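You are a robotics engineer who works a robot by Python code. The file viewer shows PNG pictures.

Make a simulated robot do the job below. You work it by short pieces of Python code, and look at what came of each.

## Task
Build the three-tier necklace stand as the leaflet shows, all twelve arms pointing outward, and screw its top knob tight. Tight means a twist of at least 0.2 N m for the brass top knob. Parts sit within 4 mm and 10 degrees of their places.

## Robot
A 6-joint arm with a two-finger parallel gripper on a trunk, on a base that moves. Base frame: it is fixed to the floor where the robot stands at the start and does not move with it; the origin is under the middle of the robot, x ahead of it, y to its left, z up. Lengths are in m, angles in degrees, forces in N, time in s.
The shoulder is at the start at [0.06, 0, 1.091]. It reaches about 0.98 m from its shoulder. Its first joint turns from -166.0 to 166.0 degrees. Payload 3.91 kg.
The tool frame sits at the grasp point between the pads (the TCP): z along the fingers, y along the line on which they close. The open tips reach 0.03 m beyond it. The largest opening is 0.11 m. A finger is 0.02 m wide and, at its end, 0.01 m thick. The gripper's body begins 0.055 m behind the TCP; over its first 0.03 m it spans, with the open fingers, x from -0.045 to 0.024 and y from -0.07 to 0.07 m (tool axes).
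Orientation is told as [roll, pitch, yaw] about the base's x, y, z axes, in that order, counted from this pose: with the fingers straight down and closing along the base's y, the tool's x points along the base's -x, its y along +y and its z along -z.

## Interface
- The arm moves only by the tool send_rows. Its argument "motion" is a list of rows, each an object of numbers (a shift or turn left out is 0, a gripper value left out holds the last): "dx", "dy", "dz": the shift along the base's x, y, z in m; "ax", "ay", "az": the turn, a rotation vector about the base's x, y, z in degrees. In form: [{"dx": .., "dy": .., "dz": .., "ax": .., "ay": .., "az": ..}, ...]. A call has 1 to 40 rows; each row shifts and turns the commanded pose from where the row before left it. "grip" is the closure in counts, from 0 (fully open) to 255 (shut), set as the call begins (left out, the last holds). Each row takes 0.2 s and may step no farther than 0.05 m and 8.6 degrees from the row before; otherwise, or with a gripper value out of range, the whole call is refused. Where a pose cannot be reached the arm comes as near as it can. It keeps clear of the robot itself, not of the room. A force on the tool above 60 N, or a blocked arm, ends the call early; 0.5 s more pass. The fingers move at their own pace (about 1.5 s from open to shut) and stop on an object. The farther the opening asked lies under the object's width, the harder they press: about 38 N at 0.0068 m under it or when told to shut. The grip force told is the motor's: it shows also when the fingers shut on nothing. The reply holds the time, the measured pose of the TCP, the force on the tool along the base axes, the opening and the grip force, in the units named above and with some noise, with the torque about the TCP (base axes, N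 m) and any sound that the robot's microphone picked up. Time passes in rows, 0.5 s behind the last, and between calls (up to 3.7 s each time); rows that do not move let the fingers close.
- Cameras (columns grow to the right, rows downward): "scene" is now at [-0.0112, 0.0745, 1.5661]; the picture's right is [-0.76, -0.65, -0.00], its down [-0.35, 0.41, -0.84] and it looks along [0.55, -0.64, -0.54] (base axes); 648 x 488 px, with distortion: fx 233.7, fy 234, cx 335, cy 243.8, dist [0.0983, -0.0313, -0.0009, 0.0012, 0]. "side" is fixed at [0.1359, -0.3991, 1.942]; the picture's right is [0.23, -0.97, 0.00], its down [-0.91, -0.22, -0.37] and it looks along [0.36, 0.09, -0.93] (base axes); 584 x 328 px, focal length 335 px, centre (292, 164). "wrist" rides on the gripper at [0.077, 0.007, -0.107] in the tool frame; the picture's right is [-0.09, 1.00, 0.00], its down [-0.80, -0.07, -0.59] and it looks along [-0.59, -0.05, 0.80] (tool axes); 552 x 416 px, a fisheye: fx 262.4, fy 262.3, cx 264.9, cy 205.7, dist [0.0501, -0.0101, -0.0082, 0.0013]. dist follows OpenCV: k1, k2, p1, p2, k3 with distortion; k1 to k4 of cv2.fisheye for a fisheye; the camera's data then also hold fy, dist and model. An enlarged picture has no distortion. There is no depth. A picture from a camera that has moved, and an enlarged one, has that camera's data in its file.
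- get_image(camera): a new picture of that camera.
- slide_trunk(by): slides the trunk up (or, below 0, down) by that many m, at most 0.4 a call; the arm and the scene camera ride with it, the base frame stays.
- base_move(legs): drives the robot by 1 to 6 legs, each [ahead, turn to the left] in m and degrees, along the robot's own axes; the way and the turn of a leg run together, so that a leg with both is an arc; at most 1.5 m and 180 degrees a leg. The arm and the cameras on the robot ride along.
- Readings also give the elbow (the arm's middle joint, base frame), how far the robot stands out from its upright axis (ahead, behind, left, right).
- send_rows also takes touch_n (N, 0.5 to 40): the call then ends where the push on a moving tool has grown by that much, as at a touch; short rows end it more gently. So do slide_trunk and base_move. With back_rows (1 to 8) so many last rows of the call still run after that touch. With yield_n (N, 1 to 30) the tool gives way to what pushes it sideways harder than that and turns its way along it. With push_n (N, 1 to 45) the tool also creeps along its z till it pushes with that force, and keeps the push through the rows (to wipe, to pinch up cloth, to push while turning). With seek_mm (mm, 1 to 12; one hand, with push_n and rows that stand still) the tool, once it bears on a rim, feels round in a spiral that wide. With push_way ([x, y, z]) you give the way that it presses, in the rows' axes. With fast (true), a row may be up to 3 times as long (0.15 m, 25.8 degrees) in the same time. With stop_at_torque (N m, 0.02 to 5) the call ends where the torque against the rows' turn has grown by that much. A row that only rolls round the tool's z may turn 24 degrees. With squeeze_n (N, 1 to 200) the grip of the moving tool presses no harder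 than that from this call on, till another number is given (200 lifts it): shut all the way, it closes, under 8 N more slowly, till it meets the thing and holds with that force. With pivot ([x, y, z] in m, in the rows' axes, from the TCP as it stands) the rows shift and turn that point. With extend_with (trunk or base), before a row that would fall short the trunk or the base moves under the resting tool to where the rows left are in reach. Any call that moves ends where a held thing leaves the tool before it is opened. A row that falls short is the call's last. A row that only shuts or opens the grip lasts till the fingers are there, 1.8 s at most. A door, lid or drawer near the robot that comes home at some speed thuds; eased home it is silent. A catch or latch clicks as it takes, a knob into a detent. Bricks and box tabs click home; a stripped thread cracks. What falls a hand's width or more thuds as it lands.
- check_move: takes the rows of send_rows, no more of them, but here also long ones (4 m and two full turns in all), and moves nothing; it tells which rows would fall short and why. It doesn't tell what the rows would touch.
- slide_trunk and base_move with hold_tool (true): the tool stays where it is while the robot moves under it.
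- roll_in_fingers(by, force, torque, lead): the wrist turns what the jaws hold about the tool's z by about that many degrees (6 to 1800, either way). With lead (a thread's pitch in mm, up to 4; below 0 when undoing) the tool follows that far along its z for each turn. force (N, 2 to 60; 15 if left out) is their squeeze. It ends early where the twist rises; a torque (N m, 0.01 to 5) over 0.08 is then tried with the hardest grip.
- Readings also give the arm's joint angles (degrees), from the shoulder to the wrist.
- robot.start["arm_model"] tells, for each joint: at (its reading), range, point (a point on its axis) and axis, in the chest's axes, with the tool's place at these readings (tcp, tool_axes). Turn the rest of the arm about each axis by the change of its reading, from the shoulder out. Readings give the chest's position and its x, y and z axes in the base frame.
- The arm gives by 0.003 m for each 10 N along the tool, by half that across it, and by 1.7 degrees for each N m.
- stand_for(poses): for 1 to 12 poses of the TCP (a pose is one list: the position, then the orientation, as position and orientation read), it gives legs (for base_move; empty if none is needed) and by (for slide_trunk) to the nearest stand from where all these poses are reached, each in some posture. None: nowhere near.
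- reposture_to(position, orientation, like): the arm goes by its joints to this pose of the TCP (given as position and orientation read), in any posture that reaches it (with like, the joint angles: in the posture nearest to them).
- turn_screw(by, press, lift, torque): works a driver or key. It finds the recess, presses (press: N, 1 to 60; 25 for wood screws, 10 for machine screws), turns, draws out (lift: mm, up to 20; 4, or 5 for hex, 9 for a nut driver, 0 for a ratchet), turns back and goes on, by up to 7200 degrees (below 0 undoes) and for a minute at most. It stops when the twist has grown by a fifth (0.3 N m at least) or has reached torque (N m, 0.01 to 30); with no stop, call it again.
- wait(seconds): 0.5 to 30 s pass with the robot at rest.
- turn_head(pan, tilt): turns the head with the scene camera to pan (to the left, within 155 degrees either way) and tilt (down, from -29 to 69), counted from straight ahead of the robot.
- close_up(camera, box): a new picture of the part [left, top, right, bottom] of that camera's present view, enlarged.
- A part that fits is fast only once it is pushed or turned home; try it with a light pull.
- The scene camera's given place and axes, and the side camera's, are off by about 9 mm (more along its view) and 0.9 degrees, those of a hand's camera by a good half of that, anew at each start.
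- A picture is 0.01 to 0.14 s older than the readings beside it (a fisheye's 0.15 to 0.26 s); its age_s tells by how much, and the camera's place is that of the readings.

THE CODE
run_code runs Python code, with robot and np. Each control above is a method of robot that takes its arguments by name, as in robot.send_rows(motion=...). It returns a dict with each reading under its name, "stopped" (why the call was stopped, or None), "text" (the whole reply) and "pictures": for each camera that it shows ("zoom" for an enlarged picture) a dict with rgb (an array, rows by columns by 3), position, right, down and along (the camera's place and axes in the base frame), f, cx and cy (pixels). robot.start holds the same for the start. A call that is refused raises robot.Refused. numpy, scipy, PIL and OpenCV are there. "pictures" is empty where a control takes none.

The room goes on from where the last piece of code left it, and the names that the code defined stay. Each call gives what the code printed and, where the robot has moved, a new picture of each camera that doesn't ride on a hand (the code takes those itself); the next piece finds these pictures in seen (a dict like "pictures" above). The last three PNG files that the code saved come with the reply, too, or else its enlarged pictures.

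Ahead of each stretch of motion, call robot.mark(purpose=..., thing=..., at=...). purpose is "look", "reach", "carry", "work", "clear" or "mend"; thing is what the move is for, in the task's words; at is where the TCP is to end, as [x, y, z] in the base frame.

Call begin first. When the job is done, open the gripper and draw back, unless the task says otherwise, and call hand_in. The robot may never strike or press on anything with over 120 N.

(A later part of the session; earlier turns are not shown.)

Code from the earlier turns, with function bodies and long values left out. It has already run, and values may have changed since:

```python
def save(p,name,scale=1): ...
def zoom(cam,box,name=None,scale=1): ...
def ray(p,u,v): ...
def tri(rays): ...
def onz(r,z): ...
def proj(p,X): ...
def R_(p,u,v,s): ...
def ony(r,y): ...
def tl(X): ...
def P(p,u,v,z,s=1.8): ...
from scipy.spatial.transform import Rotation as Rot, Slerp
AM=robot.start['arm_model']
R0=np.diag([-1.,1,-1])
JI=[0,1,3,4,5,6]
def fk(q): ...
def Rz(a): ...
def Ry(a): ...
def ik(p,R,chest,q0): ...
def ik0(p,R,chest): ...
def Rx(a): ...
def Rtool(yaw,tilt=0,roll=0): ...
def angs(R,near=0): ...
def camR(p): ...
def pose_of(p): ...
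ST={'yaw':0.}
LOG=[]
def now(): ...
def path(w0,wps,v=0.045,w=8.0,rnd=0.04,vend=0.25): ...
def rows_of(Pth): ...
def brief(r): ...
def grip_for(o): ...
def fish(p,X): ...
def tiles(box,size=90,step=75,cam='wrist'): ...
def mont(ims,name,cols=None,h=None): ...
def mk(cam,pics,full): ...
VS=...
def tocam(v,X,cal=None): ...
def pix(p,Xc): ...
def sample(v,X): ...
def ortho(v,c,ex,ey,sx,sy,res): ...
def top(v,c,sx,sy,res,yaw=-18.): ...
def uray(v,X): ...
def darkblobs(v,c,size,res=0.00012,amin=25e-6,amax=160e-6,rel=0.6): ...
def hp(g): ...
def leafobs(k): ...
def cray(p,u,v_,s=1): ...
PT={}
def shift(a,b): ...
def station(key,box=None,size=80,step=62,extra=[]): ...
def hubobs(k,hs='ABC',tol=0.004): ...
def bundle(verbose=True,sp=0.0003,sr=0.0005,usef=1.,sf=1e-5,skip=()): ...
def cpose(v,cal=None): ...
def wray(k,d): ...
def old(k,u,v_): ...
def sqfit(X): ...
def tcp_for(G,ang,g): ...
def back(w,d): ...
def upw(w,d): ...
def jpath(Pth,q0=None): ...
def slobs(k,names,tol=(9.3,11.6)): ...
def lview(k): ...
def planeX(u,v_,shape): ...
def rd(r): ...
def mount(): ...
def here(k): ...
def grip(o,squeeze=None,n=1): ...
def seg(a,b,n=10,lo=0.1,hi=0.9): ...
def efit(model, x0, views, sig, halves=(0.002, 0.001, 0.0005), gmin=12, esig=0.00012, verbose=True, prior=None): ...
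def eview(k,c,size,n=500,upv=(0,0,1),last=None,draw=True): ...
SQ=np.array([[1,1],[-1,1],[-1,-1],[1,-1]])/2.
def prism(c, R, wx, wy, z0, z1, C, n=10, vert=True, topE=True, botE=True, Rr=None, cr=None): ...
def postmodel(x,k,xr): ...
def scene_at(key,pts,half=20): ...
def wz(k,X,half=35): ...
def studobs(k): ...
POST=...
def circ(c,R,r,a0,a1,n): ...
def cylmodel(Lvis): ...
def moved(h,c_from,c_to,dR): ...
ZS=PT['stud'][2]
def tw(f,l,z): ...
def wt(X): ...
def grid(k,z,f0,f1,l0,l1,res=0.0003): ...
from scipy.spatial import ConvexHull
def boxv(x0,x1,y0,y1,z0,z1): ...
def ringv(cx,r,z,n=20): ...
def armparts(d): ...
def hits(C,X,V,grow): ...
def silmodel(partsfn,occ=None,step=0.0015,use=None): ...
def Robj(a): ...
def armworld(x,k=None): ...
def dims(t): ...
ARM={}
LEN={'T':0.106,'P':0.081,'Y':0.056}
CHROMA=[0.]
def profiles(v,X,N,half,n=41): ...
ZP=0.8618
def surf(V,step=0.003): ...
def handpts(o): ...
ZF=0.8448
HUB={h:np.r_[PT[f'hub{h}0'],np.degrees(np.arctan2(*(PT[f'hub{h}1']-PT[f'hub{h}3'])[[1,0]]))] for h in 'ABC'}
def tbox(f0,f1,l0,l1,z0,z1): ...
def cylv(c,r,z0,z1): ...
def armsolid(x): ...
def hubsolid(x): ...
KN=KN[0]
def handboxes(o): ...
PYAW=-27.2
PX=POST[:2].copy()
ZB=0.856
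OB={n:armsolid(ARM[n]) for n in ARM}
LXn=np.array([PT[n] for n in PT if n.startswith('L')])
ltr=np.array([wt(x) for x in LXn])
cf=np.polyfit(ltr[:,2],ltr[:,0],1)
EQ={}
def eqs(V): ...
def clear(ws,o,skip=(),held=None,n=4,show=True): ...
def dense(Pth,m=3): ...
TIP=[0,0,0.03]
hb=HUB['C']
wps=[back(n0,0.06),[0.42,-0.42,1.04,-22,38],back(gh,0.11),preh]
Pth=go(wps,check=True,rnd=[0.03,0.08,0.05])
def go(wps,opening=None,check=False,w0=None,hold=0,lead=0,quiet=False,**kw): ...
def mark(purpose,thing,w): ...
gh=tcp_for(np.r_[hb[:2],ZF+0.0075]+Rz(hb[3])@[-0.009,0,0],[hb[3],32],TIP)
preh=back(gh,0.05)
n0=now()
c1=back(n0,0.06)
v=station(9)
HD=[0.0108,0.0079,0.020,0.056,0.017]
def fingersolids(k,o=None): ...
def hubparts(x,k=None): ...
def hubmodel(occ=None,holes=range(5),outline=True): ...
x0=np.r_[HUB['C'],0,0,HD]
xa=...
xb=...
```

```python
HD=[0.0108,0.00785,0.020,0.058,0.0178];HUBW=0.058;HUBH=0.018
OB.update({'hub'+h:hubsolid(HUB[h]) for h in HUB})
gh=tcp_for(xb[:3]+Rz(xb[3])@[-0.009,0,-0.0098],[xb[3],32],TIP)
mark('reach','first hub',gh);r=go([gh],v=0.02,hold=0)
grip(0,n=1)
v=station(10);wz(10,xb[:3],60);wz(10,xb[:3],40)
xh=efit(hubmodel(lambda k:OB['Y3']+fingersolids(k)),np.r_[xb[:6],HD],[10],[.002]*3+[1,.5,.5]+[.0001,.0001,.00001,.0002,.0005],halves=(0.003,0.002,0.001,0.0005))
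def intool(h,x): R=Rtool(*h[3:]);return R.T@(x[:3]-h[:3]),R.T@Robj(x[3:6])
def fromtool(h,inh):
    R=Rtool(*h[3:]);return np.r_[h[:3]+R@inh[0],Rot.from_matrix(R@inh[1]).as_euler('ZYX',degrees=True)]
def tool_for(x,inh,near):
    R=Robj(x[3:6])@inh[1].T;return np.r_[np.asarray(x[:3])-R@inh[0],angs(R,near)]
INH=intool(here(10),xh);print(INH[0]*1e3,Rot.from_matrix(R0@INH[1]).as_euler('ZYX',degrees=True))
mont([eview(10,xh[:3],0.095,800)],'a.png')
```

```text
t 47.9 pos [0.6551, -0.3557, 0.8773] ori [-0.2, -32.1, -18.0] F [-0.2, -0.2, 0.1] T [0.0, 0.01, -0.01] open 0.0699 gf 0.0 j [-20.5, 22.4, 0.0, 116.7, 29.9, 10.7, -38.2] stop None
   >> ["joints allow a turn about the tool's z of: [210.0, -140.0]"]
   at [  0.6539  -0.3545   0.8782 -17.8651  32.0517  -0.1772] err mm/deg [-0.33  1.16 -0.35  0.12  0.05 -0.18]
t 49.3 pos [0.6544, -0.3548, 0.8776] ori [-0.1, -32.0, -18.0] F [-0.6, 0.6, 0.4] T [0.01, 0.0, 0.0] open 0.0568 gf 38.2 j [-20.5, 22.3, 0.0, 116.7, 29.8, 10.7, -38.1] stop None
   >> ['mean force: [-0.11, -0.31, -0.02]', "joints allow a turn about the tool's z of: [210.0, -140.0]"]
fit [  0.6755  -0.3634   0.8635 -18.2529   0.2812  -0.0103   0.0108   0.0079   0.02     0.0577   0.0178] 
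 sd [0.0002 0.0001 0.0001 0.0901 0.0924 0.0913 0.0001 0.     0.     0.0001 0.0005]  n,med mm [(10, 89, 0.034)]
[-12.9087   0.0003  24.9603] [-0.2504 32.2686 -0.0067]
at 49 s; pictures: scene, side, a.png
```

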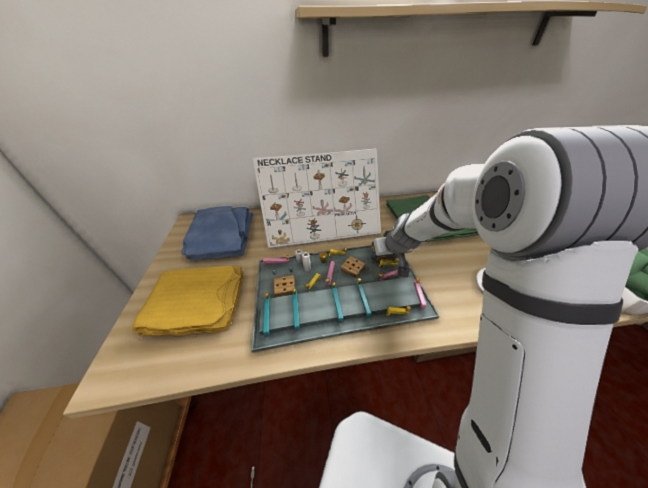

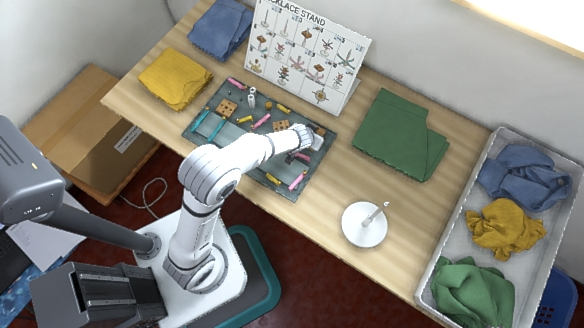

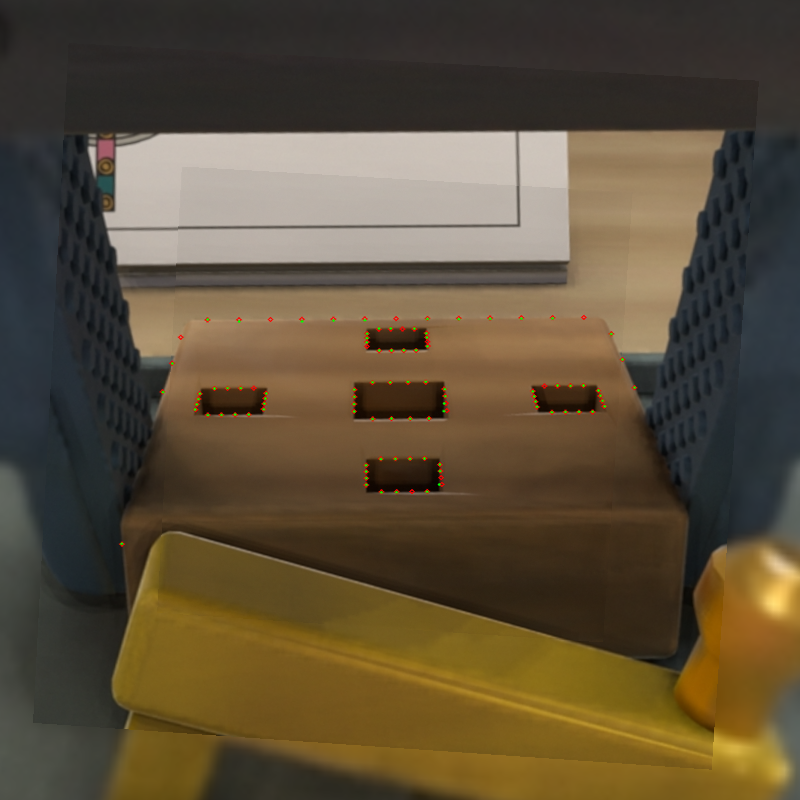

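```python
del OB['hubC']
def heldpts(solids_local,inh):
    out=[]
    for V in solids_local: out.append(surf(V,0.003)@inh[1].T+inh[0])
    return np.vstack(out)
HUBL=[boxv(-.029,.029,-.029,.029,-.018,0)]
n0=now();hov=tool_for(np.r_[PX,ZS+0.010+0.018,PYAW,0,0],INH,-27);print(hov)
wps=[upw(n0,0.06),[0.52,-0.44,1.14,-22,32],upw(hov,0.02)+np.r_[0.025,0.03,0,0,0,0],hov]
Pth=go(wps,check=True,rnd=[0.03,0.1,0.03]);print(np.round(jpath(Pth),1)[::3]);clear(dense(Pth)[3:],0.057,held=heldpts(HUBL,INH))
seat=tool_for(np.r_[PX,ZB+0.09+0.018,PYAW,0,0],INH,-27);clear(np.linspace(hov,seat,8),0.072)
mark('carry','first hub',seat);go(wps,rnd=[0.03,0.1,0.03],hold=2)
v=station(11);wz(11,[*PX,1.15],60);wz(11,[*PX,1.153],40);wz(11,[*PX,1.10],35);wz(11,[*PX,1.05],45)
scene_at('s11',[[*PX,z] for z in (1.15,1.10,1.04)],half=30)
mont([eview(k,[*PX,1.125],0.11,600,draw=False) for k in (11,'s11')],'a.png')
```

```text
[  0.3754  -0.5766   1.1673 -26.9081  32.2683  -0.1501]
15 every row is in reach
[[-20.4  22.3 116.8  30.   10.7 -38.4   0. ]
 [-19.1  14.9 113.8  16.8  20.6 -25.4   0. ]
 [-10.2   4.3 110.4  16.4  35.8 -29.    0. ]
 [  2.   -0.8 102.5  18.6  50.8 -36.2   0. ]
 [ 17.3   1.1  94.1  22.8  60.9 -46.6   0. ]
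 [ 24.    4.6  92.2  25.6  61.9 -53.7   0. ]]
  clear: held-post 9.6@42, f+-Y3 12.0@0, f--Y3 13.1@0, held-floor 13.4@0
  clear: body-post 10.5@5, f+-long 25.1@7, f--long 25.1@7, f+-post 30.9@1
t 53.0 pos [0.3774, -0.576, 1.1662] ori [0.4, -32.3, -27.2] F [0.0, -0.5, -0.5] T [0.02, 0.0, -0.02] open 0.0568 gf 38.0 j [23.9, 4.8, 0.0, 92.0, 25.9, 62.0, -53.5] stop None
   >> ['mean force: [-0.5, -0.34, -0.6]', "joints allow a turn about the tool's z of: [220.0, -120.0]"]
   at [  0.3778  -0.5769   1.166  -27.127   32.1886   0.3075] err mm/deg [ 2.33 -0.25 -1.38 -0.22 -0.08  0.46]
at 53 s; pictures: scene, side, a.png
```

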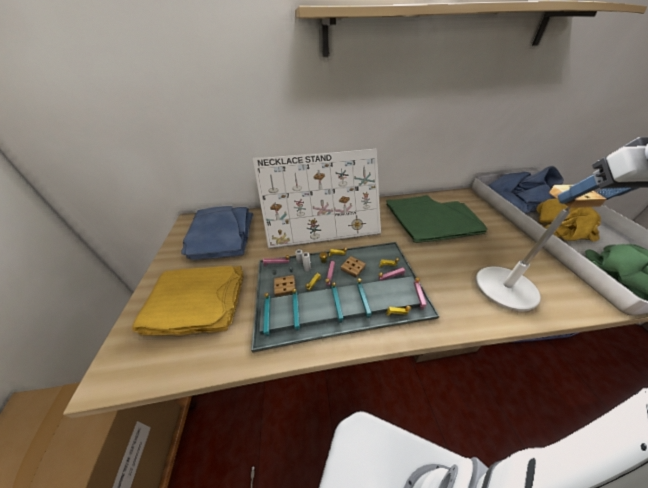

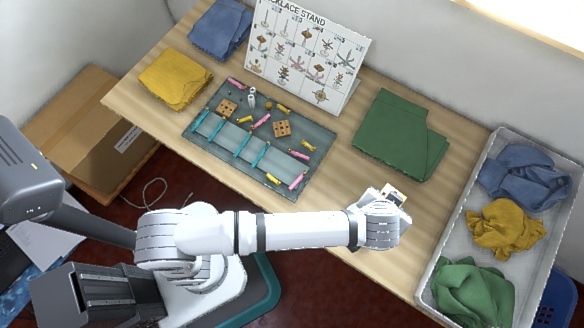

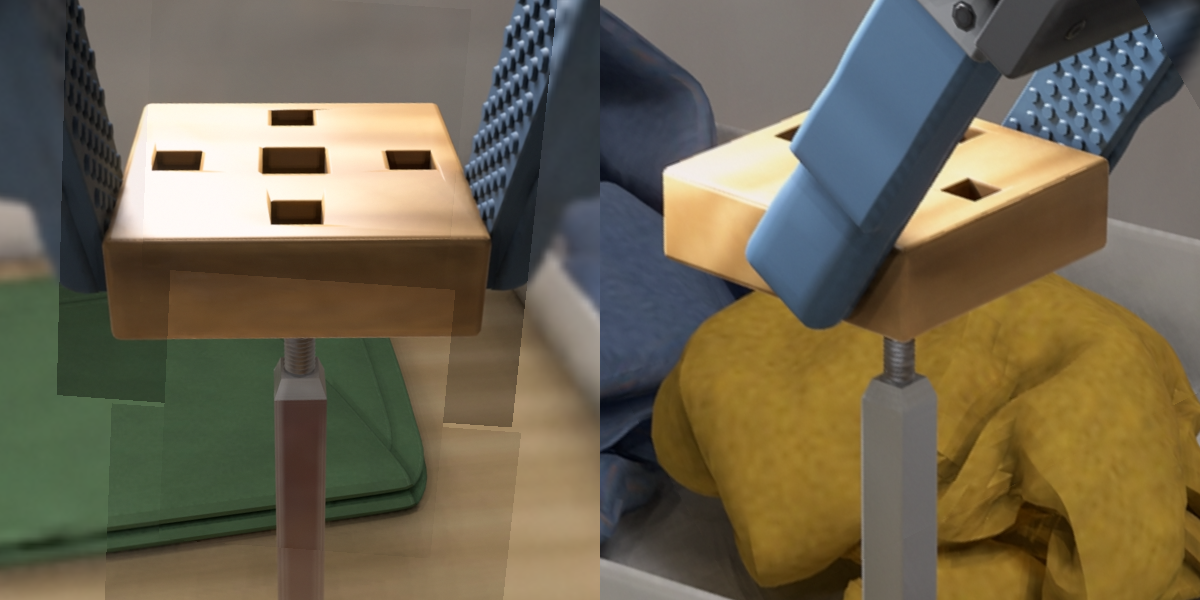

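```python
def postpart(zlo,zhi=1.1051,occ=None):
    cache={}
    def m(x,k,xr):
        E=postmodel(np.r_[x[0],x[1],x[2],0.00995,zhi,zlo],k,np.r_[xr[0],xr[1],xr[2],0.00995,zhi,zlo])
        key=(k,xr.tobytes())
        if key not in cache:
            ok=E[:,2]>zlo+1e-6
            for V in (occ(k) if occ else []):
                hh,t0=hits(cpose(VS[k])[0],E[:,:3],V,0.0008);ok&=~(hh&(t0<1))
            cache[key]=ok
        return E[cache[key]]
    return m
def joint(m1,x1,s1,m2,x2,s2,wk,views,sd=0.0012,**kw):
    n1,n2=len(x1),len(x2)
    def m(x,k,xr):
        d=x[n1+n2:] if k==wk else np.zeros(3)
        E=np.vstack([m1(x[:n1],k,xr[:n1].copy()),m2(x[n1:n1+n2],k,xr[n1:n1+n2].copy())]);E[:,:3]+=d;return E
    x=efit(m,np.r_[x1,x2,0,0,0],views,np.r_[s1,s2,sd,sd,sd],**kw)
    return x[:n1],x[n1:n1+n2],x[n1+n2:]
SH=[.0001,.0001,.00001,.0001,.0002]
h=here(11);x0=np.r_[fromtool(h,INH),HD]
xh=efit(hubmodel(fingersolids),x0,[11],[.002]*3+[1,.5,.5]+SH,halves=(0.002,0.001,0.0005));print('slip in hand',(xh-x0)[:6]*[1e3,1e3,1e3,1,1,1])
FS11=fingersolids(11);hs=[V for V,r in hubparts(xh)]
xh2,xp,d=joint(hubmodel(lambda k:FS11),xh,[.002]*3+[1,.5,.5]+SH,postpart(1.02,occ=lambda k:hs),[*PX,PYAW],[.001,.001,.3],11,[11,'s11'],halves=(0.0025,0.0015,0.0008,0.0005))
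print('hub-post',(xh2[:2]-xp[:2])*1e3,'post',xp,'d',d*1e3)
mont([eview(k,[*PX,1.125],0.11,600) for k in (11,'s11')],'a.png')
```

```text
fit [  0.3998  -0.588    1.1515 -27.1604   0.0965   0.357    0.0109   0.0079   0.02     0.0579   0.0179] 
 sd [0.0002 0.0001 0.0001 0.0797 0.0813 0.0865 0.0001 0.     0.     0.0001 0.0001]  n,med mm [(11, 94, 0.026)]
slip in hand [ 0.378  -0.2464 -0.2257  0.0142  0.0156 -0.0299]
fit [  0.4     -0.5897   1.151  -27.1635   0.005    0.4147   0.0109   0.008    0.02     0.0579   0.0179   0.3975  -0.5895 -27.204   -0.0002   0.0016   0.0005] 
 sd [0.0001 0.0002 0.0001 0.0746 0.0641 0.0808 0.0001 0.     0.     0.0001 0.0001 0.     0.0002 0.2812 0.0002 0.0002 0.0001]  n,med mm [(11, 139, 0.041), ('s11', 71, 0.052)]
hub-post [ 2.5232 -0.2174] post [  0.3975  -0.5895 -27.204 ] d [-0.1791  1.6275  0.4767]
at 53 s; pictures: a.png
```

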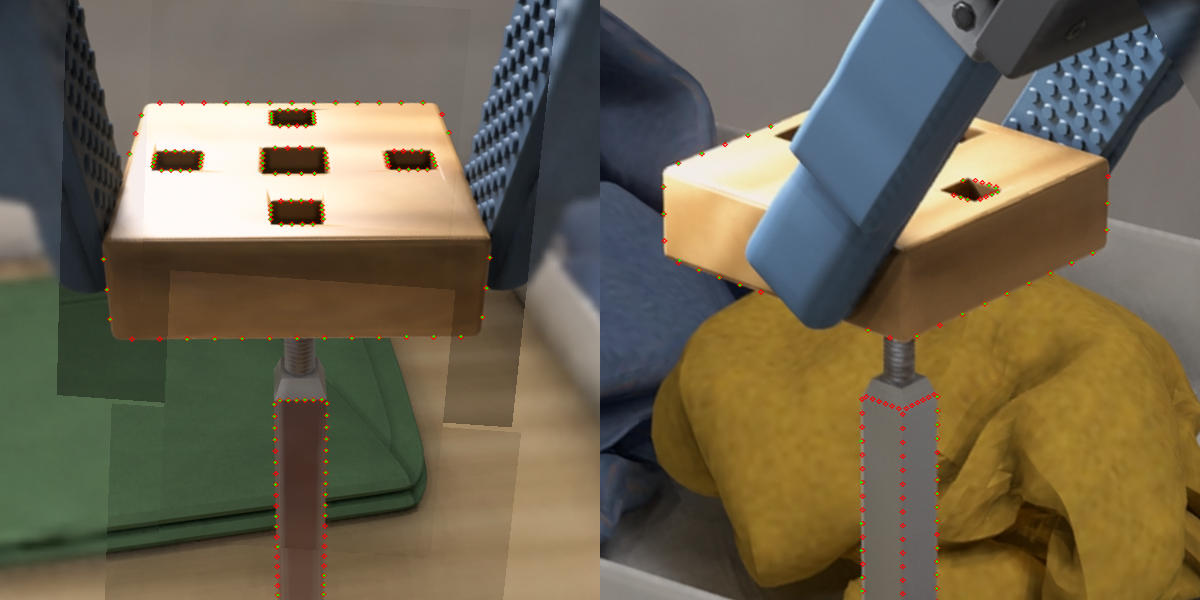

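```python
def align(h,d,xo,target,yaw):
    h=h.copy();h[:3]-=d
    dR=Rz(yaw)@Robj(xo[3:6]).T
    return h,moved(h,xo[:3],target,dR)
h,w1=align(here(11),d,xh2,[*xp[:2],ZS+0.018+0.002],PYAW)
w2=upw(w1,(ZB+0.09+0.018-0.004)-(ZS+0.02))
go([w1,w2],w0=h,v=0.0055,w=1,rnd=0.002,vend=0.4,touch_n=5,hold=2)
v=station(12);wz(12,[*PX,0.96],60);wz(12,[*PX,0.93],45);scene_at('s12',[[*PX,z] for z in (0.95,1.10,0.88)],half=30)
mont([eview(k,[*PX,0.95],0.11,600,draw=False) for k in (12,'s12')],'a.png');print(fromtool(here(12),INH))
```

```text
t 61.8 pos [0.3747, -0.5754, 0.98] ori [-0.2, -32.4, -26.9] F [-0.7, 0.2, 0.7] T [0.01, 0.0, -0.02] open 0.0568 gf 38.6 j [24.0, 11.5, 0.0, 113.6, 38.7, 37.5, -73.4] stop stopped in row 38: the force on the tool changed by as much as was asked; the commanded pose now lies on the row's line, as far along as the tool got
   >> ["joints allow a turn about the tool's z of: [240.0, -100.0]", "stopped in row 38: the force on the tool changed by as much as was asked; the commanded pose now lies on the row's line, as far along as the tool got"]
   at [  0.3769  -0.5761   0.98   -26.6219  32.3096  -0.3769] err mm/deg [ 1.41  2.07  5.5   0.28  0.12 -0.19]
[  0.3985  -0.5871   0.9658 -27.0349  -0.0424  -0.1914]
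at 62 s; pictures: scene, side, a.png
```

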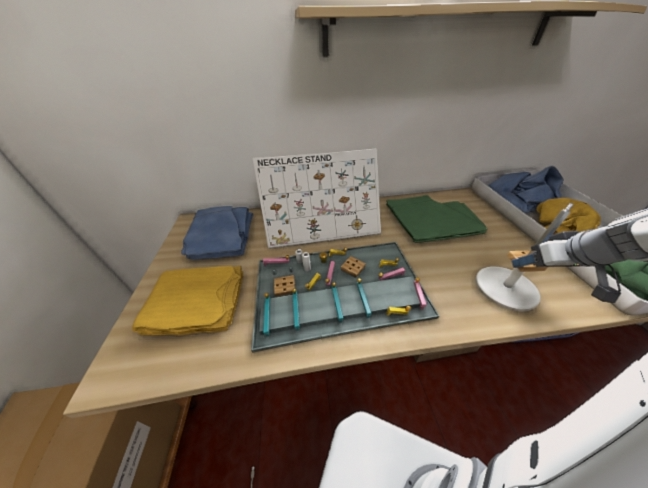

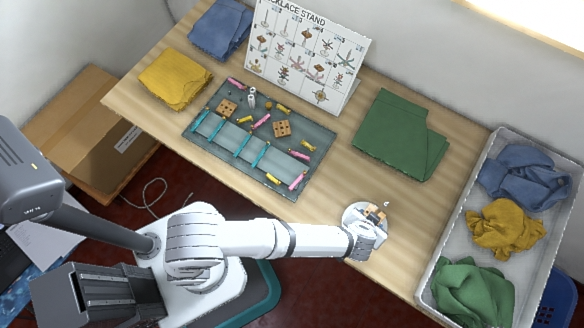

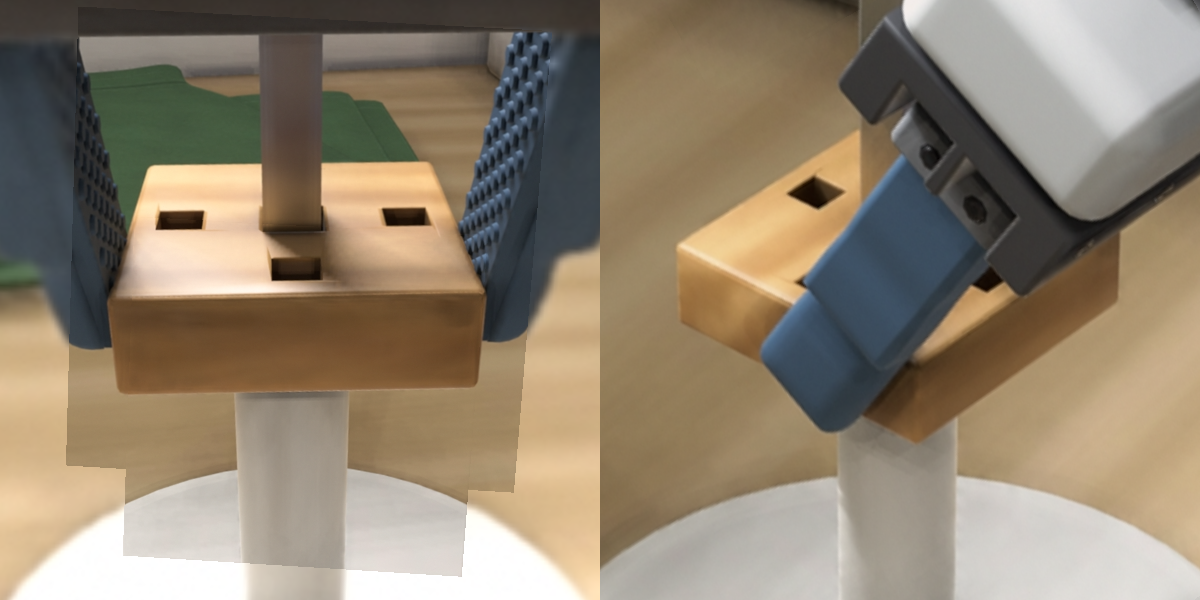

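```python
ZH1=ZB+0.09+0.018
OB['hub1']=hubsolid(np.r_[PX,ZH1,PYAW])
def armlocal(t): L=LEN[t];return [boxv(-.006,L-.006,-.006,.006,0,.012),boxv(-.0037,.0037,-.0037,.0037,-.015,0),boxv(L-.018,L-.006,-.006,.006,.012,.028)]
def grasp_inh(xa,za,lean,flip=False):
    # tool pose in the arm's frame -> arm pose in the tool frame; lean>0: wrist toward the stud end of the arm
    R=Rtool(180,lean) if flip else Rtool(0,-lean);p=np.array([xa,0,za])-R@TIP
    return -R.T@p,R.T
def slot(zh,ang,dz=0,dr=0): return np.r_[np.r_[PX,zh+dz]+Rz(ang)@[0.02+dr,0,0],ang,0,0]
def links(q,ch):
    R=np.eye(3);t=np.zeros(3);out={}
    for k,i in enumerate(JI):
        out[i]=ch[0]+Rz(ch[1])@(R@np.array(AM['point'][i])+t)
        Ri=Rot.from_rotvec(np.array(AM['axis'][i])/np.linalg.norm(AM['axis'][i])*np.radians(q[k]-AM['at'][i])).as_matrix();p=np.array(AM['point'][i]);t=t+R@(p-Ri@p);R=R@Ri
    return out
def jcheck(Pth,ch=None,q0=None,show=True):
    ch=ch or (np.array(ST['r']['chest position']),-48.75)
    q=ik0(Pth[0][:3],Rtool(*Pth[0][3:]),ch)[0] if q0 is None else q0;Q=[];dm=9;em=0
    for w in Pth:
        q,e=ik(w[:3],Rtool(*w[3:]),ch,q);Q.append(q);em=max(em,e);l=links(q,ch)
        pts=np.vstack([np.linspace(l[3],l[4],6),np.linspace(l[4],l[5],14)]);dm=min(dm,(np.linalg.norm(pts-np.r_[PX,ZS],axis=1)-0.06).min())
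    Q=np.array(Q)
    if show: print('  n',len(Pth)-1,'jmin',np.round(Q.min(0)),'jmax',np.round(Q.max(0)),'maxstep',np.round(np.abs(np.diff(Q,axis=0)).max(0)),'err %.4f'%em,'forearm-post %.3f'%dm)
    return Q
IT=grasp_inh(0.052,0.0052,20)
def carry_wps(g,ang,zh,inh,hov=0.022):
    H=tool_for(slot(zh,ang,hov),inh,ang);up1=upw(g,0.06)
    def S_(a,dz,dr): return tool_for(slot(zh,a,dz,dr),inh,a)
    k=int(round((ang-PYAW)/90))
    if k==1: mid=[S_(ang,0.07,0.035)];rnd=[.03,.05]
    if k==0: mid=[S_(ang,0.07,0.03)+np.r_[.02,.04,0,0,0,0]];rnd=[.03,.05]
    if k==-1: mid=[S_(PYAW,0.085,0.025),S_(PYAW-45,0.08,0.025),S_(ang,0.06,0.015)];rnd=[.03,.06,.06,.04]
    if k==-2: mid=[S_(ang,0.07,0.03)+np.r_[.02,.05,0,0,0,0]];rnd=[.03,.05]
    return [up1]+mid+[H],rnd
for dz in (0.951,1.03,1.08):
    print('chest z',dz)
    for n,k in (('T4',-2),('T3',-1),('T2',0),('T1',1)):
        g=tool_for(ARM[n],IT,-18);ang=PYAW+90*k;wps,rnd=carry_wps(g,ang,ZH1,IT);Pth=path(g,wps,rnd=rnd)
        jcheck(Pth,(np.array([0.1071,-0.0596,dz]),-48.75))
        if dz==0.951:
            clear(dense(Pth,2)[4:],0.012,skip=(n,),held=heldpts(armlocal('T'),IT));clear([tool_for(slot(ZH1,ang),IT,ang)],0.026);clear([g],0.03)
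```

```text
chest z 0.951
  n 29 jmin [-35.  -4. 105.   1.  51.   3.] jmax [ 26.  23. 117.  22.  77. 125.] maxstep [3. 4. 2. 2. 4. 7.] err 0.0000 forearm-post 0.115
  clear: held-hub1 7.0@54, held-post 9.0@54, held-long 25.0@54, held-platform 25.8@0
  clear: cam-post 19.4@0, f+-hub1 33.6@0, f--hub1 33.6@0, f--long 52.7@0
  clear: f--platform 2.3@0, f+-platform 2.4@0, f--T4 9.0@0, f+-T4 9.0@0
  n 28 jmin [-43.  19.  11.  -9.  69. -27.] jmax [ 26.  61. 106.  14. 128.  43.] maxstep [ 5.  9. 19.  3. 10.  7.] err 0.0432 forearm-post 0.026
  clear: held-hub1 7.0@52, held-post 9.0@52, held-platform 24.5@0, held-long 25.0@52
  clear: cam-post 19.4@0, f+-hub1 33.6@0, f--hub1 33.6@0, f--long 52.7@0
  clear: f--platform 2.4@0, f+-platform 2.4@0, f--T3 9.0@0, f+-T3 9.0@0
  n 19 jmin [-55.  20.  46.  -9.  71. -28.] jmax [  6.  44.  99.   9. 108.  21.] maxstep [ 5.  5. 10.  1.  5.  4.] err 0.0000 forearm-post 0.064
  clear: held-hub1 7.0@34, held-post 9.0@34, held-platform 24.3@0, held-long 25.0@34
  clear: cam-post 19.4@0, f+-hub1 33.6@0, f--hub1 33.6@0, f--long 52.7@0
  clear: f--platform 1.7@0, f+-platform 1.8@0, f--T2 9.0@0, f+-T2 9.0@0
  n 18 jmin [ -61.    8.   89.  -22.   60. -100.] jmax [ -1.  33. 105.  11.  82.  27.] maxstep [ 5.  3.  3.  3.  3. 11.] err 0.0000 forearm-post 0.115
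  clear: held-hub1 7.0@32, held-post 9.0@32, held-long 25.0@32, held-platform 25.3@0
  clear: cam-post 19.4@0, f+-hub1 33.6@0, f--hub1 33.6@0, f--long 52.7@0
  clear: f--platform 1.9@0, f+-platform 1.9@0, f--T1 9.0@0, f+-T1 9.0@0
chest z 1.03
  n 29 jmin [-35.  -0. 110.   2.  40.   3.] jmax [ 26.  31. 125.  25.  66. 119.] maxstep [3. 4. 2. 2. 3. 7.] err 0.0000 forearm-post 0.115
  n 28 jmin [-43.  24.  36.  -8.  59. -25.] jmax [ 26.  54. 109.  14. 110.  40.] maxstep [ 5.  5. 11.  2.  5.  6.] err 0.0000 forearm-post 0.086
  n 19 jmin [-55.  25.  58.  -9.  61. -26.] jmax [  6.  45. 103.   9.  96.  19.] maxstep [5. 4. 8. 2. 4. 3.] err 0.0000 forearm-post 0.082
  n 18 jmin [-61.  12.  93. -25.  49. -94.] jmax [ -1.  39. 112.  11.  72.  25.] maxstep [ 5.  3.  4.  4.  3. 11.] err 0.0000 forearm-post 0.115
chest z 1.08
  n 29 jmin [-35.   4. 111.   2.  33.   3.] jmax [ 26.  36. 129.  29.  59. 114.] maxstep [3. 5. 3. 2. 3. 8.] err 0.0000 forearm-post 0.115
  n 28 jmin [-43.  28.  45.  -8.  53. -24.] jmax [ 26.  54. 110.  14. 102.  39.] maxstep [ 5.  4. 10.  2.  5.  6.] err 0.0000 forearm-post 0.106
  n 19 jmin [-55.  29.  63.  -9.  56. -26.] jmax [  6.  47. 105.  10.  90.  18.] maxstep [5. 4. 8. 2. 4. 3.] err 0.0000 forearm-post 0.091
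  n 18 jmin [-61.  15.  95. -28.  43. -90.] jmax [ -1.  44. 116.  12.  65.  24.] maxstep [ 5.  4.  4.  4.  3. 11.] err 0.0000 forearm-post 0.115
at 62 s; pictures: none, as the robot has not moved
```

```python
n0=now();c1=back(n0,0.05);c1[:2]-=Rz(PYAW)[:2,0]*0.015
mark('clear','first hub',c1);go([c1],opening=0.075,lead=2,vend=0.6,v=0.03,quiet=True)
g=tool_for(ARM['T4'],IT,-18);pre=back(g,0.035)
mark('reach','teal arm',g)
r=robot.slide_trunk(by=0.09);ST['r']=r;brief(r);print(r['chest position'])
n0=now();wps=[[0.44,-0.40,1.06,-22,10],back(g,0.09),pre];Pth=path(n0,wps,rnd=[0.08,0.04]);jcheck(Pth);clear(dense(Pth),0.075)
go(wps,rnd=[0.08,0.04],opening=0.03,hold=2)
def armview(key,x,half=45):
    v=station(key);v['o']=ST['r']['opening'];L=x[6]
    for s in np.linspace(0.005,L-0.015,3 if L>0.07 else 2): wz(key,x[:3]+Robj(x[3:6])@[s,0,0.006],half)
    return v
v=armview(13,ARM['T4']);save(v['full'],'b.png',1.5)
CHROMA[0]=1
xa=efit(silmodel(armworld,fingersolids),ARM['T4'],[13],[.0015]*3+[.4,.15,.15]+[.00001]*9,halves=(0.003,0.002,0.001,0.0005));print((xa-ARM['T4'])[:6]*[1e3,1e3,1e3,1,1,1])
mont([eview(13,xa[:3]+Robj(xa[3:6])@[0.047,0,0.006],0.13,800,upv=Robj(xa[3:6])[:,0])],'a.png')
```

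```text
t 65.5 pos [0.336, -0.557, 1.1111] ori [-0.2, -32.4, -26.9] F [0.5, 1.0, 0.2] T [0.01, 0.02, 0.0] open 0.0749 gf 0.0 j [28.3, 5.0, 0.0, 114.7, 35.9, 44.0, -72.9] stop None
[0.1074, -0.0595, 1.0404]
  n 14 jmin [-35.   2. 105.  -1.  43. -73.] jmax [ 28.  30. 121.  36.  68.   3.] maxstep [ 7.  5.  4.  7.  5. 11.] err 0.0000 forearm-post 0.160
  clear: f+-T3 22.6@42, f--T4 31.5@42, f+-T4 31.5@40, f--post 31.6@9
t 68.9 pos [0.5717, -0.2073, 0.9294] ori [-0.3, 19.9, -18.2] F [0.2, -0.6, -0.4] T [0.02, 0.0, 0.02] open 0.03 gf 0.1 j [-34.5, 29.5, 0.0, 108.2, 1.2, 62.3, 3.1] stop None
   >> ['mean force: [0.13, 0.13, -0.44]', "joints allow a turn about the tool's z of: [170.0, -170.0]"]
   at [  0.5717  -0.208    0.9283 -17.997  -19.9594  -0.2596] err mm/deg [-1.03 -1.54 -0.41 -0.09  0.01 -0.31]
fit [  0.5001  -0.1826   0.8612 -18.0921  -0.0402   0.0984   0.106    0.012    0.012    0.006    0.0073   0.015    0.006    0.0122   0.006 ] 
 sd [0.     0.     0.0002 0.0413 0.1465 0.1341 0.     0.     0.     0.     0.     0.     0.     0.     0.    ]  n,med mm [(13, 53, 0.05)]
[-2.0529  1.0348 -1.1808 -0.1702 -0.0055  0.0511]
at 69 s; pictures: scene, side, b.png, a.png
```

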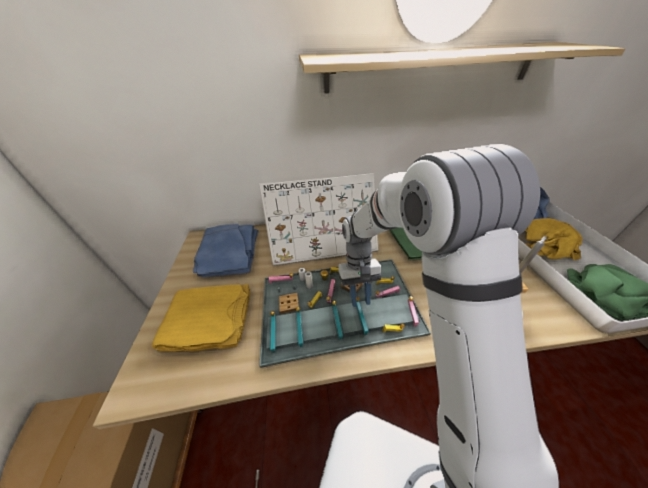

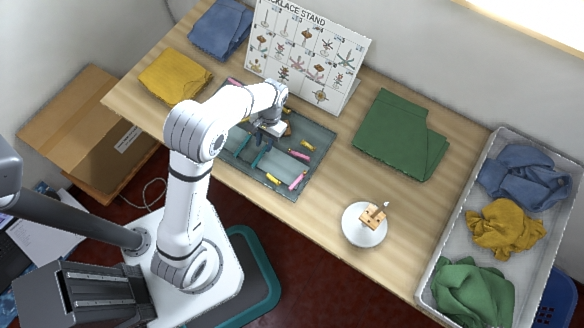

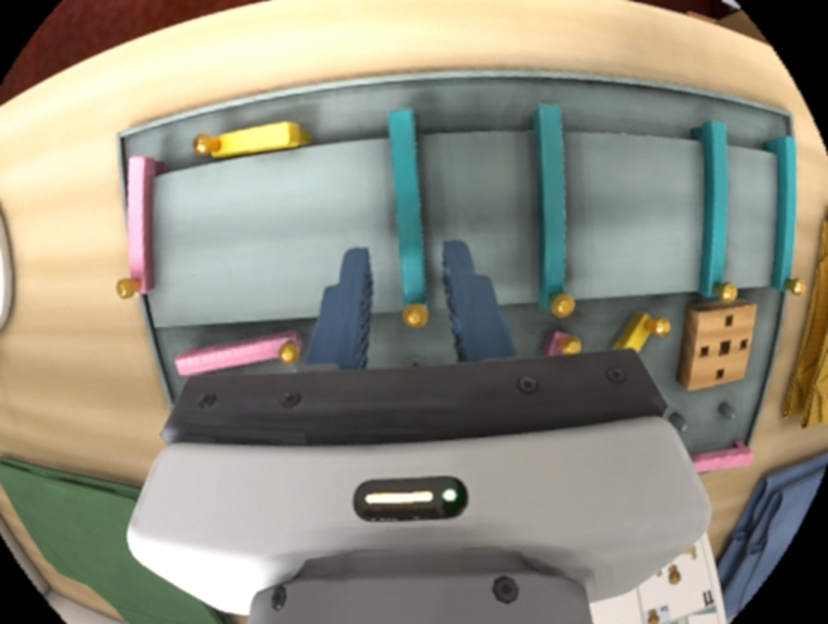

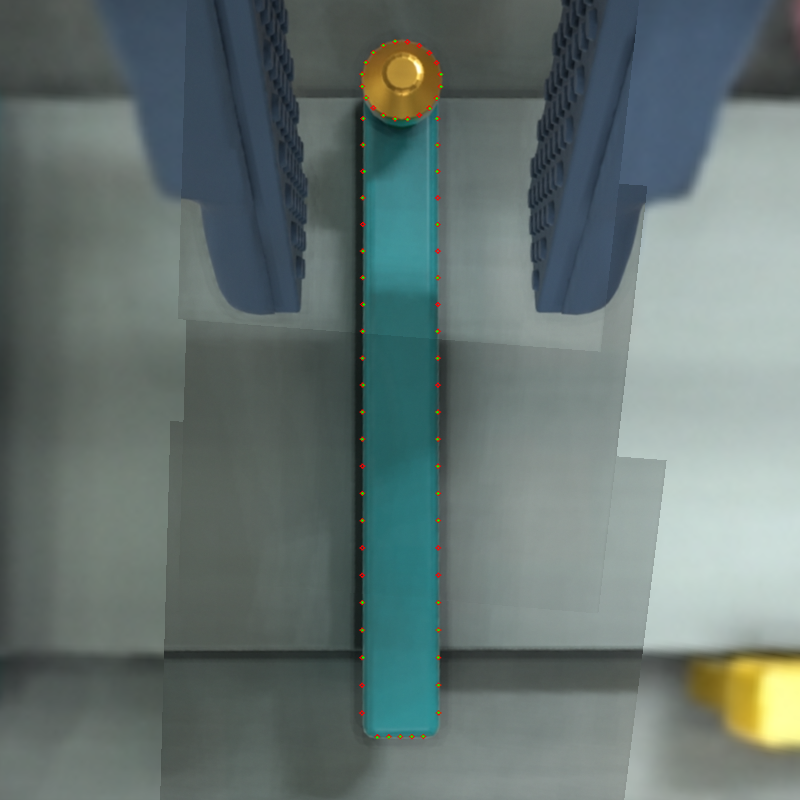

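```python
SA=[.00001]*9
def pick_arm(n,xa,inh,key,near,v=0.018):
    g=tool_for(xa,inh,near);go([g],v=v,quiet=True);r=grip(0)
    armview(key,xa);h=here(key)
    x0=np.r_[fromtool(h,inh),xa[6:]];x0[4]=xa[4]
    xi=efit(silmodel(armworld,fingersolids),x0,[key],[.002]*3+[.5,.2,.3]+SA,halves=(0.003,0.002,0.001,0.0005))
    ih=intool(h,xi);print('in hand vs plan mm',(ih[0]-inh[0])*1e3,'deg',Rot.from_matrix(ih[1]@inh[1].T).as_rotvec(degrees=True))
    return ih,xi
INH,xi=pick_arm('T4',xa,IT,14,-18)
mont([eview(14,xi[:3]+Robj(xi[3:6])@[0.047,0,0.006],0.13,800,upv=Robj(xi[3:6])[:,0])],'a.png')
```

```text
t 71.0 pos [0.5611, -0.2006, 0.8951] ori [0.2, 19.9, -17.9] F [-0.4, -0.7, 0.4] T [-0.02, 0.01, 0.0] open 0.0109 gf 37.6 j [-34.8, 31.6, 0.0, 111.5, 1.8, 56.8, 2.7] stop None
   >> ['mean force: [-0.42, -0.41, 0.35]', "joints allow a turn about the tool's z of: [170.0, -170.0]"]
fit [  0.5006  -0.1826   0.858  -17.7953  -0.0265   0.1923   0.106    0.012    0.012    0.006    0.0073   0.015    0.006    0.0122   0.006 ] 
 sd [0.0001 0.0001 0.0003 0.0665 0.1983 0.2988 0.     0.     0.     0.     0.     0.     0.     0.     0.    ]  n,med mm [(14, 28, 0.026)]
in hand vs plan mm [-0.4562 -0.0653  3.681 ] deg [ 0.0065 -0.0711 -0.0467]
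at 71 s; pictures: scene, side, a.png
```

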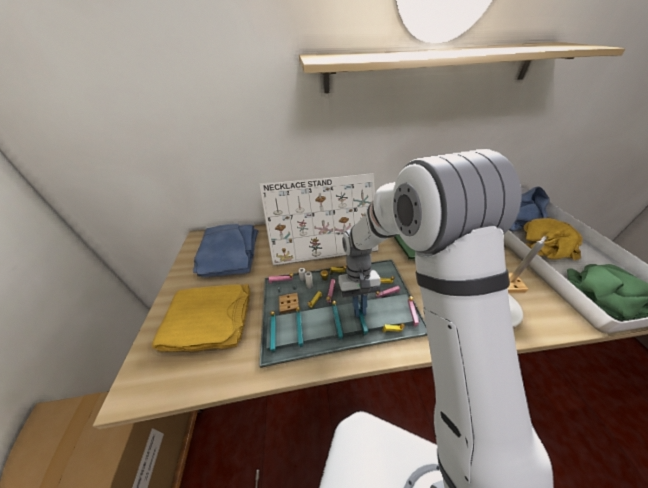

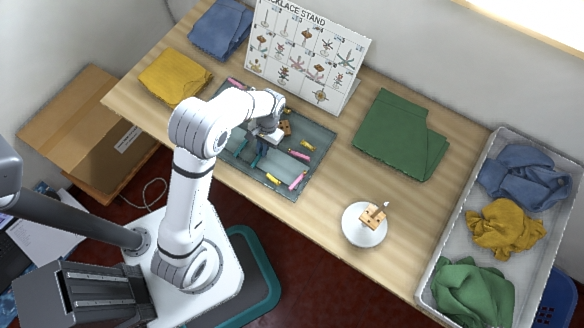

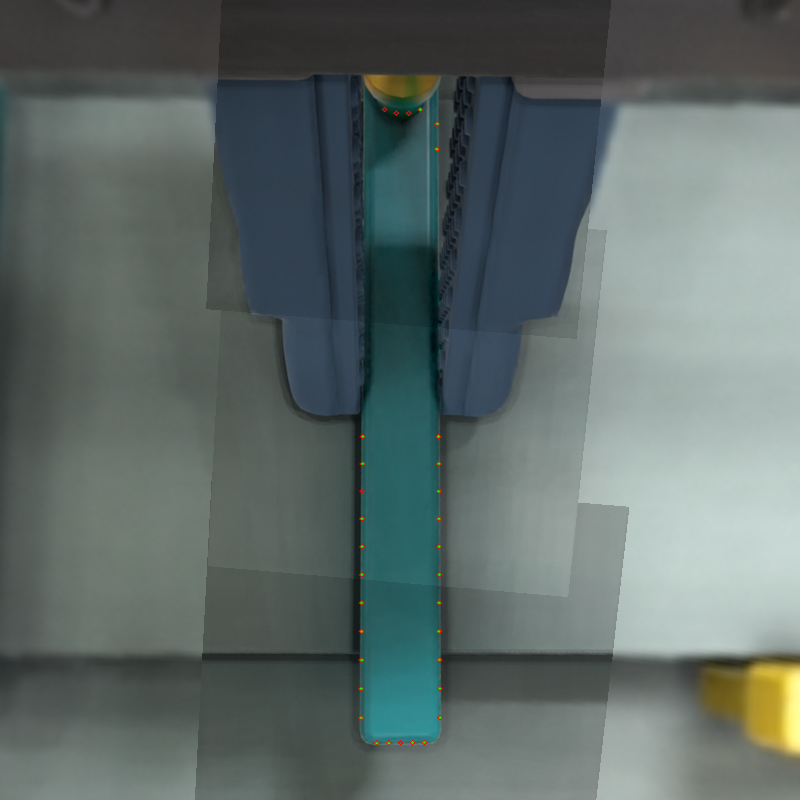

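```python
def fit_inhand(key,inh,t,zs=0.0005,ps=0.15,use=(0,1),halves=(0.003,0.002,0.001,0.0005),extra=[],verbose=True):
    h=here(key);x0=np.r_[fromtool(h,inh),dims(t)];FSk=fingersolids(key)+extra
    xi=efit(silmodel(armworld,lambda k:FSk,use=use),x0,[key],[.002,.002,zs,.5,ps,.2]+SA,halves=halves,verbose=False)
    ih=intool(h,xi)
    if verbose: print('in hand vs prior mm',(ih[0]-inh[0])*1e3,'deg',Rot.from_matrix(ih[1]@inh[1].T).as_rotvec(degrees=True),'n',efit.last['M'][0][1].sum())
    return ih,xi
INH,xi=fit_inhand(14,IT,'T')
def carry_arm(n,k,zh,inh,key,wpsf=None):
    OB.pop(n,None);n0=now();ang=PYAW+90*k;wps,rnd=(wpsf or carry_wps)(n0,ang,zh,inh);Pth=path(n0,wps,rnd=rnd);Q=jcheck(Pth,q0=np.array(ST['r']['joint angles'])[JI])
    c=clear(dense(Pth,2)[4:],0.012,held=heldpts(armlocal(n[0]),inh));assert c>0.003 and np.abs(Q[:,4]).max()<113 and np.abs(Q[:,5]).max()<170
    mark('carry',{'T':'teal','P':'pink','Y':'yellow'}[n[0]]+' arm',tool_for(slot(zh,ang),inh,ang));r=go(wps,w0=n0,rnd=rnd,hold=2)
    v=station(key);v['o']=r['opening'];wz(key,[*PX,zh],62);x=slot(zh,ang,0.022)
    wz(key,x[:3]+Rz(ang)@[0.025,0,0.0],50);wz(key,slot(zh,ang,0.01)[:3],35)
    for a in (90,-90): wz(key,slot(zh,ang+a)[:3],35)
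    return v
v=carry_arm('T4',0,ZH1,INH,15);save(v['full'],'b.png',1.5)
scene_at('s15',[[*PX,0.97],slot(ZH1,PYAW,.02,.05)[:3],[*PX,1.08]],half=28)
mont([eview(15,slot(ZH1,PYAW)[:3],0.12,700,upv=Rz(PYAW)[:,0],draw=False),eview('s15',slot(ZH1,PYAW,.01,.02)[:3],0.16,700,draw=False)],'a.png')
```

```text
in hand vs prior mm [ 0.0979 -0.1018  0.5302] deg [ 0.0631  0.0217 -0.1921] n 22
  n 15 jmin [-35.  26.  59.  -9.  57. -26.] jmax [  6.  45. 111.   2.  95.   3.] maxstep [5. 4. 9. 1. 5. 3.] err 0.0000 forearm-post 0.085
  clear: held-hub1 7.0@26, held-post 9.0@26, held-platform 23.4@0, held-long 25.0@26
t 74.5 pos [0.4706, -0.6245, 1.0218] ori [0.0, 19.9, -27.5] F [-0.4, 0.3, -0.6] T [0.03, 0.0, 0.03] open 0.0109 gf 37.6 j [6.4, 45.2, 0.0, 63.3, -9.1, 89.4, -26.1] stop None
   >> ['mean force: [-0.24, -0.14, -0.53]', "joints allow a turn about the tool's z of: [190.0, -140.0]"]
   at [  0.4687  -0.6245   1.0211 -27.3761 -20.0961   0.049 ] err mm/deg [-1.7   0.94  1.25  0.03 -0.12  0.06]
at 75 s; pictures: scene, side, b.png, a.png
```

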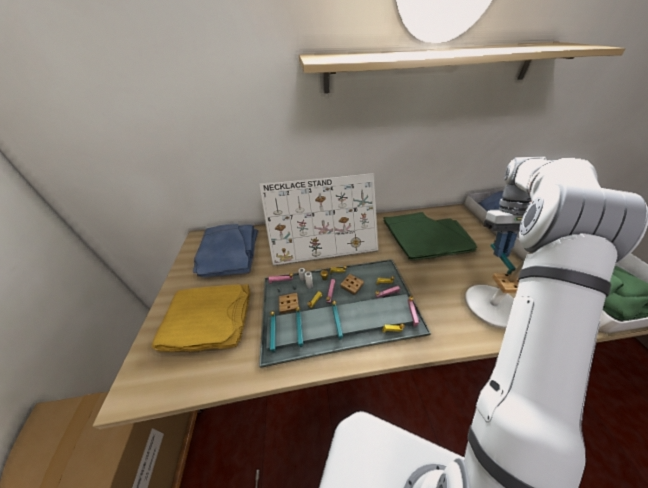

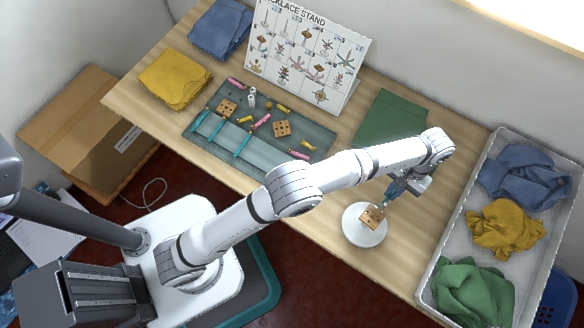

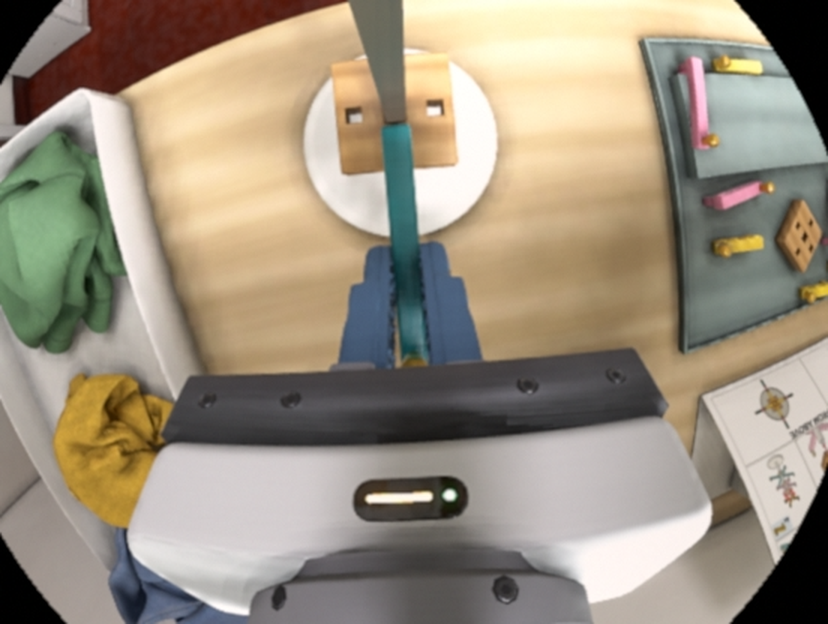

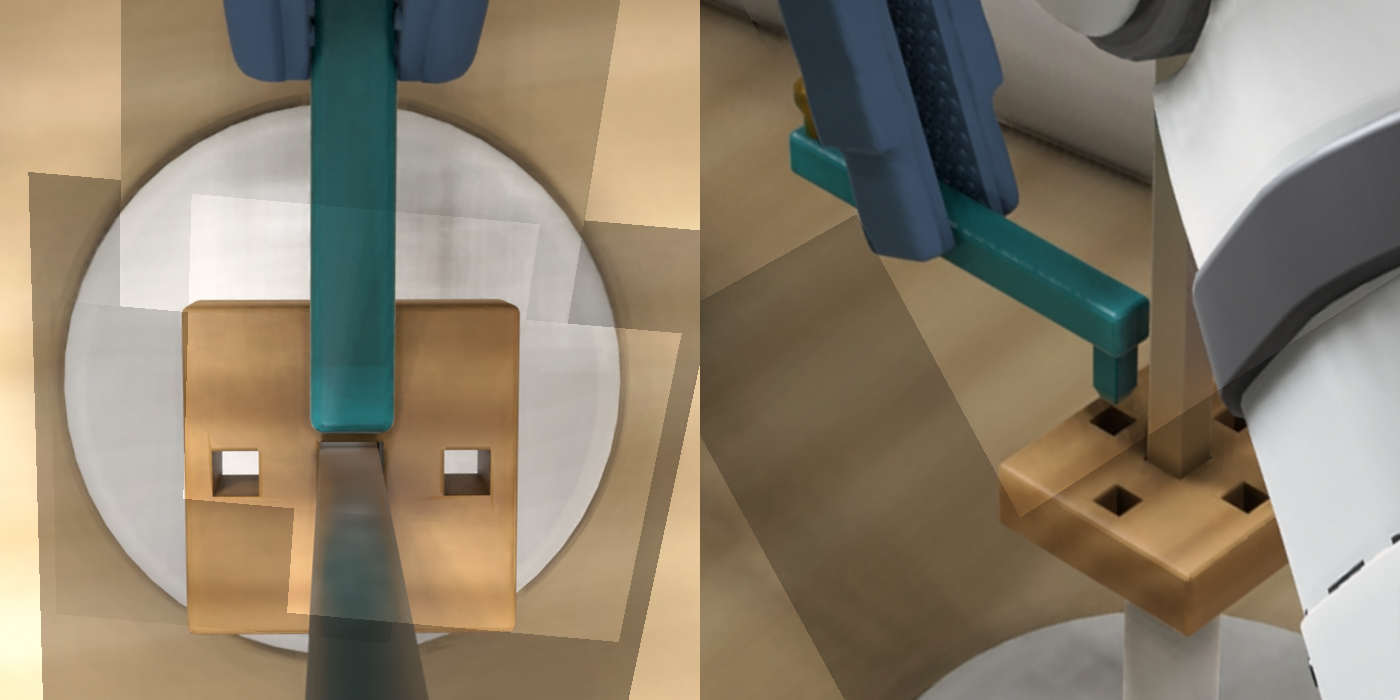

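```python
def stand_occ(): return [V for n in OB if n=='post' or n.startswith('on') for V in OB[n]]
def fit_slot(key,inh,t,zh,ang,show=True,use=(0,1),ps=0.15,zs=0.0005):
    CHROMA[0]=1
    ih,xi=fit_inhand(key,inh,t,extra=OB['post'],use=use,ps=ps,zs=zs);L1=efit.last
    CHROMA[0]=0.6
    occ=armsolid(xi)+fingersolids(key)+[V*1. for V in stand_occ()]
    post=[(V-np.r_[PX,0])*[1.35,1.35,1]+np.r_[PX,0] for V in OB['post']]
    xh=efit(hubmodel(lambda k:occ+post,holes=(1,2,3,4)),np.r_[PX,zh,ang,0,0,HD],[key],[.002,.002,.0015,1.,.2,.2]+[.00005,.00005,.00001,.00005,.0001],halves=(0.004,0.0025,0.0015,0.0008,0.0005),verbose=False);L2=efit.last
    hole=xh[:3]+Robj(xh[3:6])@[0.02,0,0];tip=xi[:3]+Robj(xi[3:6])@[0,0,-0.015]
    print('hub',xh[:6],'n',L2['M'][0][1].sum(),'sd',L2['sd'][:4]*[1e3,1e3,1e3,1],'\narm',xi[:6],'\ntip-hole (radial,lateral,z) mm',Rz(ang).T@(tip-hole)*1e3,'dyaw',xi[3]-xh[3])
    im=[eview(key,hole+[0,0,.01],0.10,700,upv=Rz(ang)[:,0],last=L) for L in (L1,L2)]
    if show: mont(im,'a.png')
    return ih,xi,xh,hole
INH,xi,xh,hole=fit_slot(15,INH,'T',ZH1,PYAW)
FSk=fingersolids(15);CHROMA[0]=0.7
robarm=[np.array([cpose(VS['s15'])[0]+ (p-cpose(VS['s15'])[0])*s for p in [np.r_[PX,z]+Rz(-160)@[d_,0,0] for z in (0.9,1.1) for d_ in (0.012,0.1)] for s in (0.5,0.6)])]
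xa2,xh2,d=joint(silmodel(armworld,lambda k:FSk+OB['post'],use=(0,1)),xi,[.002]*3+[1,1,.5]+SA,hubmodel(lambda k:armsolid(xi)+FSk+OB['post']+(robarm if k=='s15' else []),holes=(1,2,3,4)),xh,[.002]*3+[1,.3,.3]+SH,15,[15,'s15'],sd=0.002,halves=(0.003,0.002,0.001,0.0005))
print('joint tip-hole',Rz(PYAW).T@(xa2[:3]+Robj(xa2[3:6])@[0,0,-.015]-xh2[:3]-Robj(xh2[3:6])@[.02,0,0])*1e3,'d',d*1e3)
mont([eview('s15',slot(ZH1,PYAW,.01,.02)[:3],0.16,700)],'b.png')
```

```text
in hand vs prior mm [0.2086 0.1561 0.5699] deg [-0.1028  0.0148  0.2766] n 22
hub [  0.3956  -0.5873   0.9643 -27.0864  -0.0213  -0.0291] n 62 sd [0.0482 0.0325 0.1998 0.0642] 
arm [  0.4128  -0.5955   0.9869 -27.4858   0.1327   0.0543] 
tip-hole (radial,lateral,z) mm [-0.9929  0.4982  7.6102] dyaw -0.3994138529825051
fit [  0.4149  -0.5961   0.9873 -27.8792  -0.6766   0.1864   0.106    0.012    0.012    0.006    0.0073   0.015    0.006    0.0122   0.006    0.3974  -0.5879
   0.9643 -27.0378  -0.0617  -0.1071   0.0108   0.008    0.02     0.0579   0.0178  -0.0018   0.0007   0.0002] 
 sd [0.0002 0.0007 0.0006 0.0988 0.1273 0.287  0.     0.     0.     0.     0.     0.     0.     0.     0.     0.0002 0.0007 0.0006 0.0662 0.1547 0.2193 0.0001
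 0.     0.     0.0001 0.0001 0.0002 0.0007 0.0006]  n,med mm [(15, 86, 0.035), ('s15', 44, 0.056)]
joint tip-hole [-0.5769  0.6589  7.9777] d [-1.8083  0.668   0.1506]
at 75 s; pictures: a.png, b.png
```

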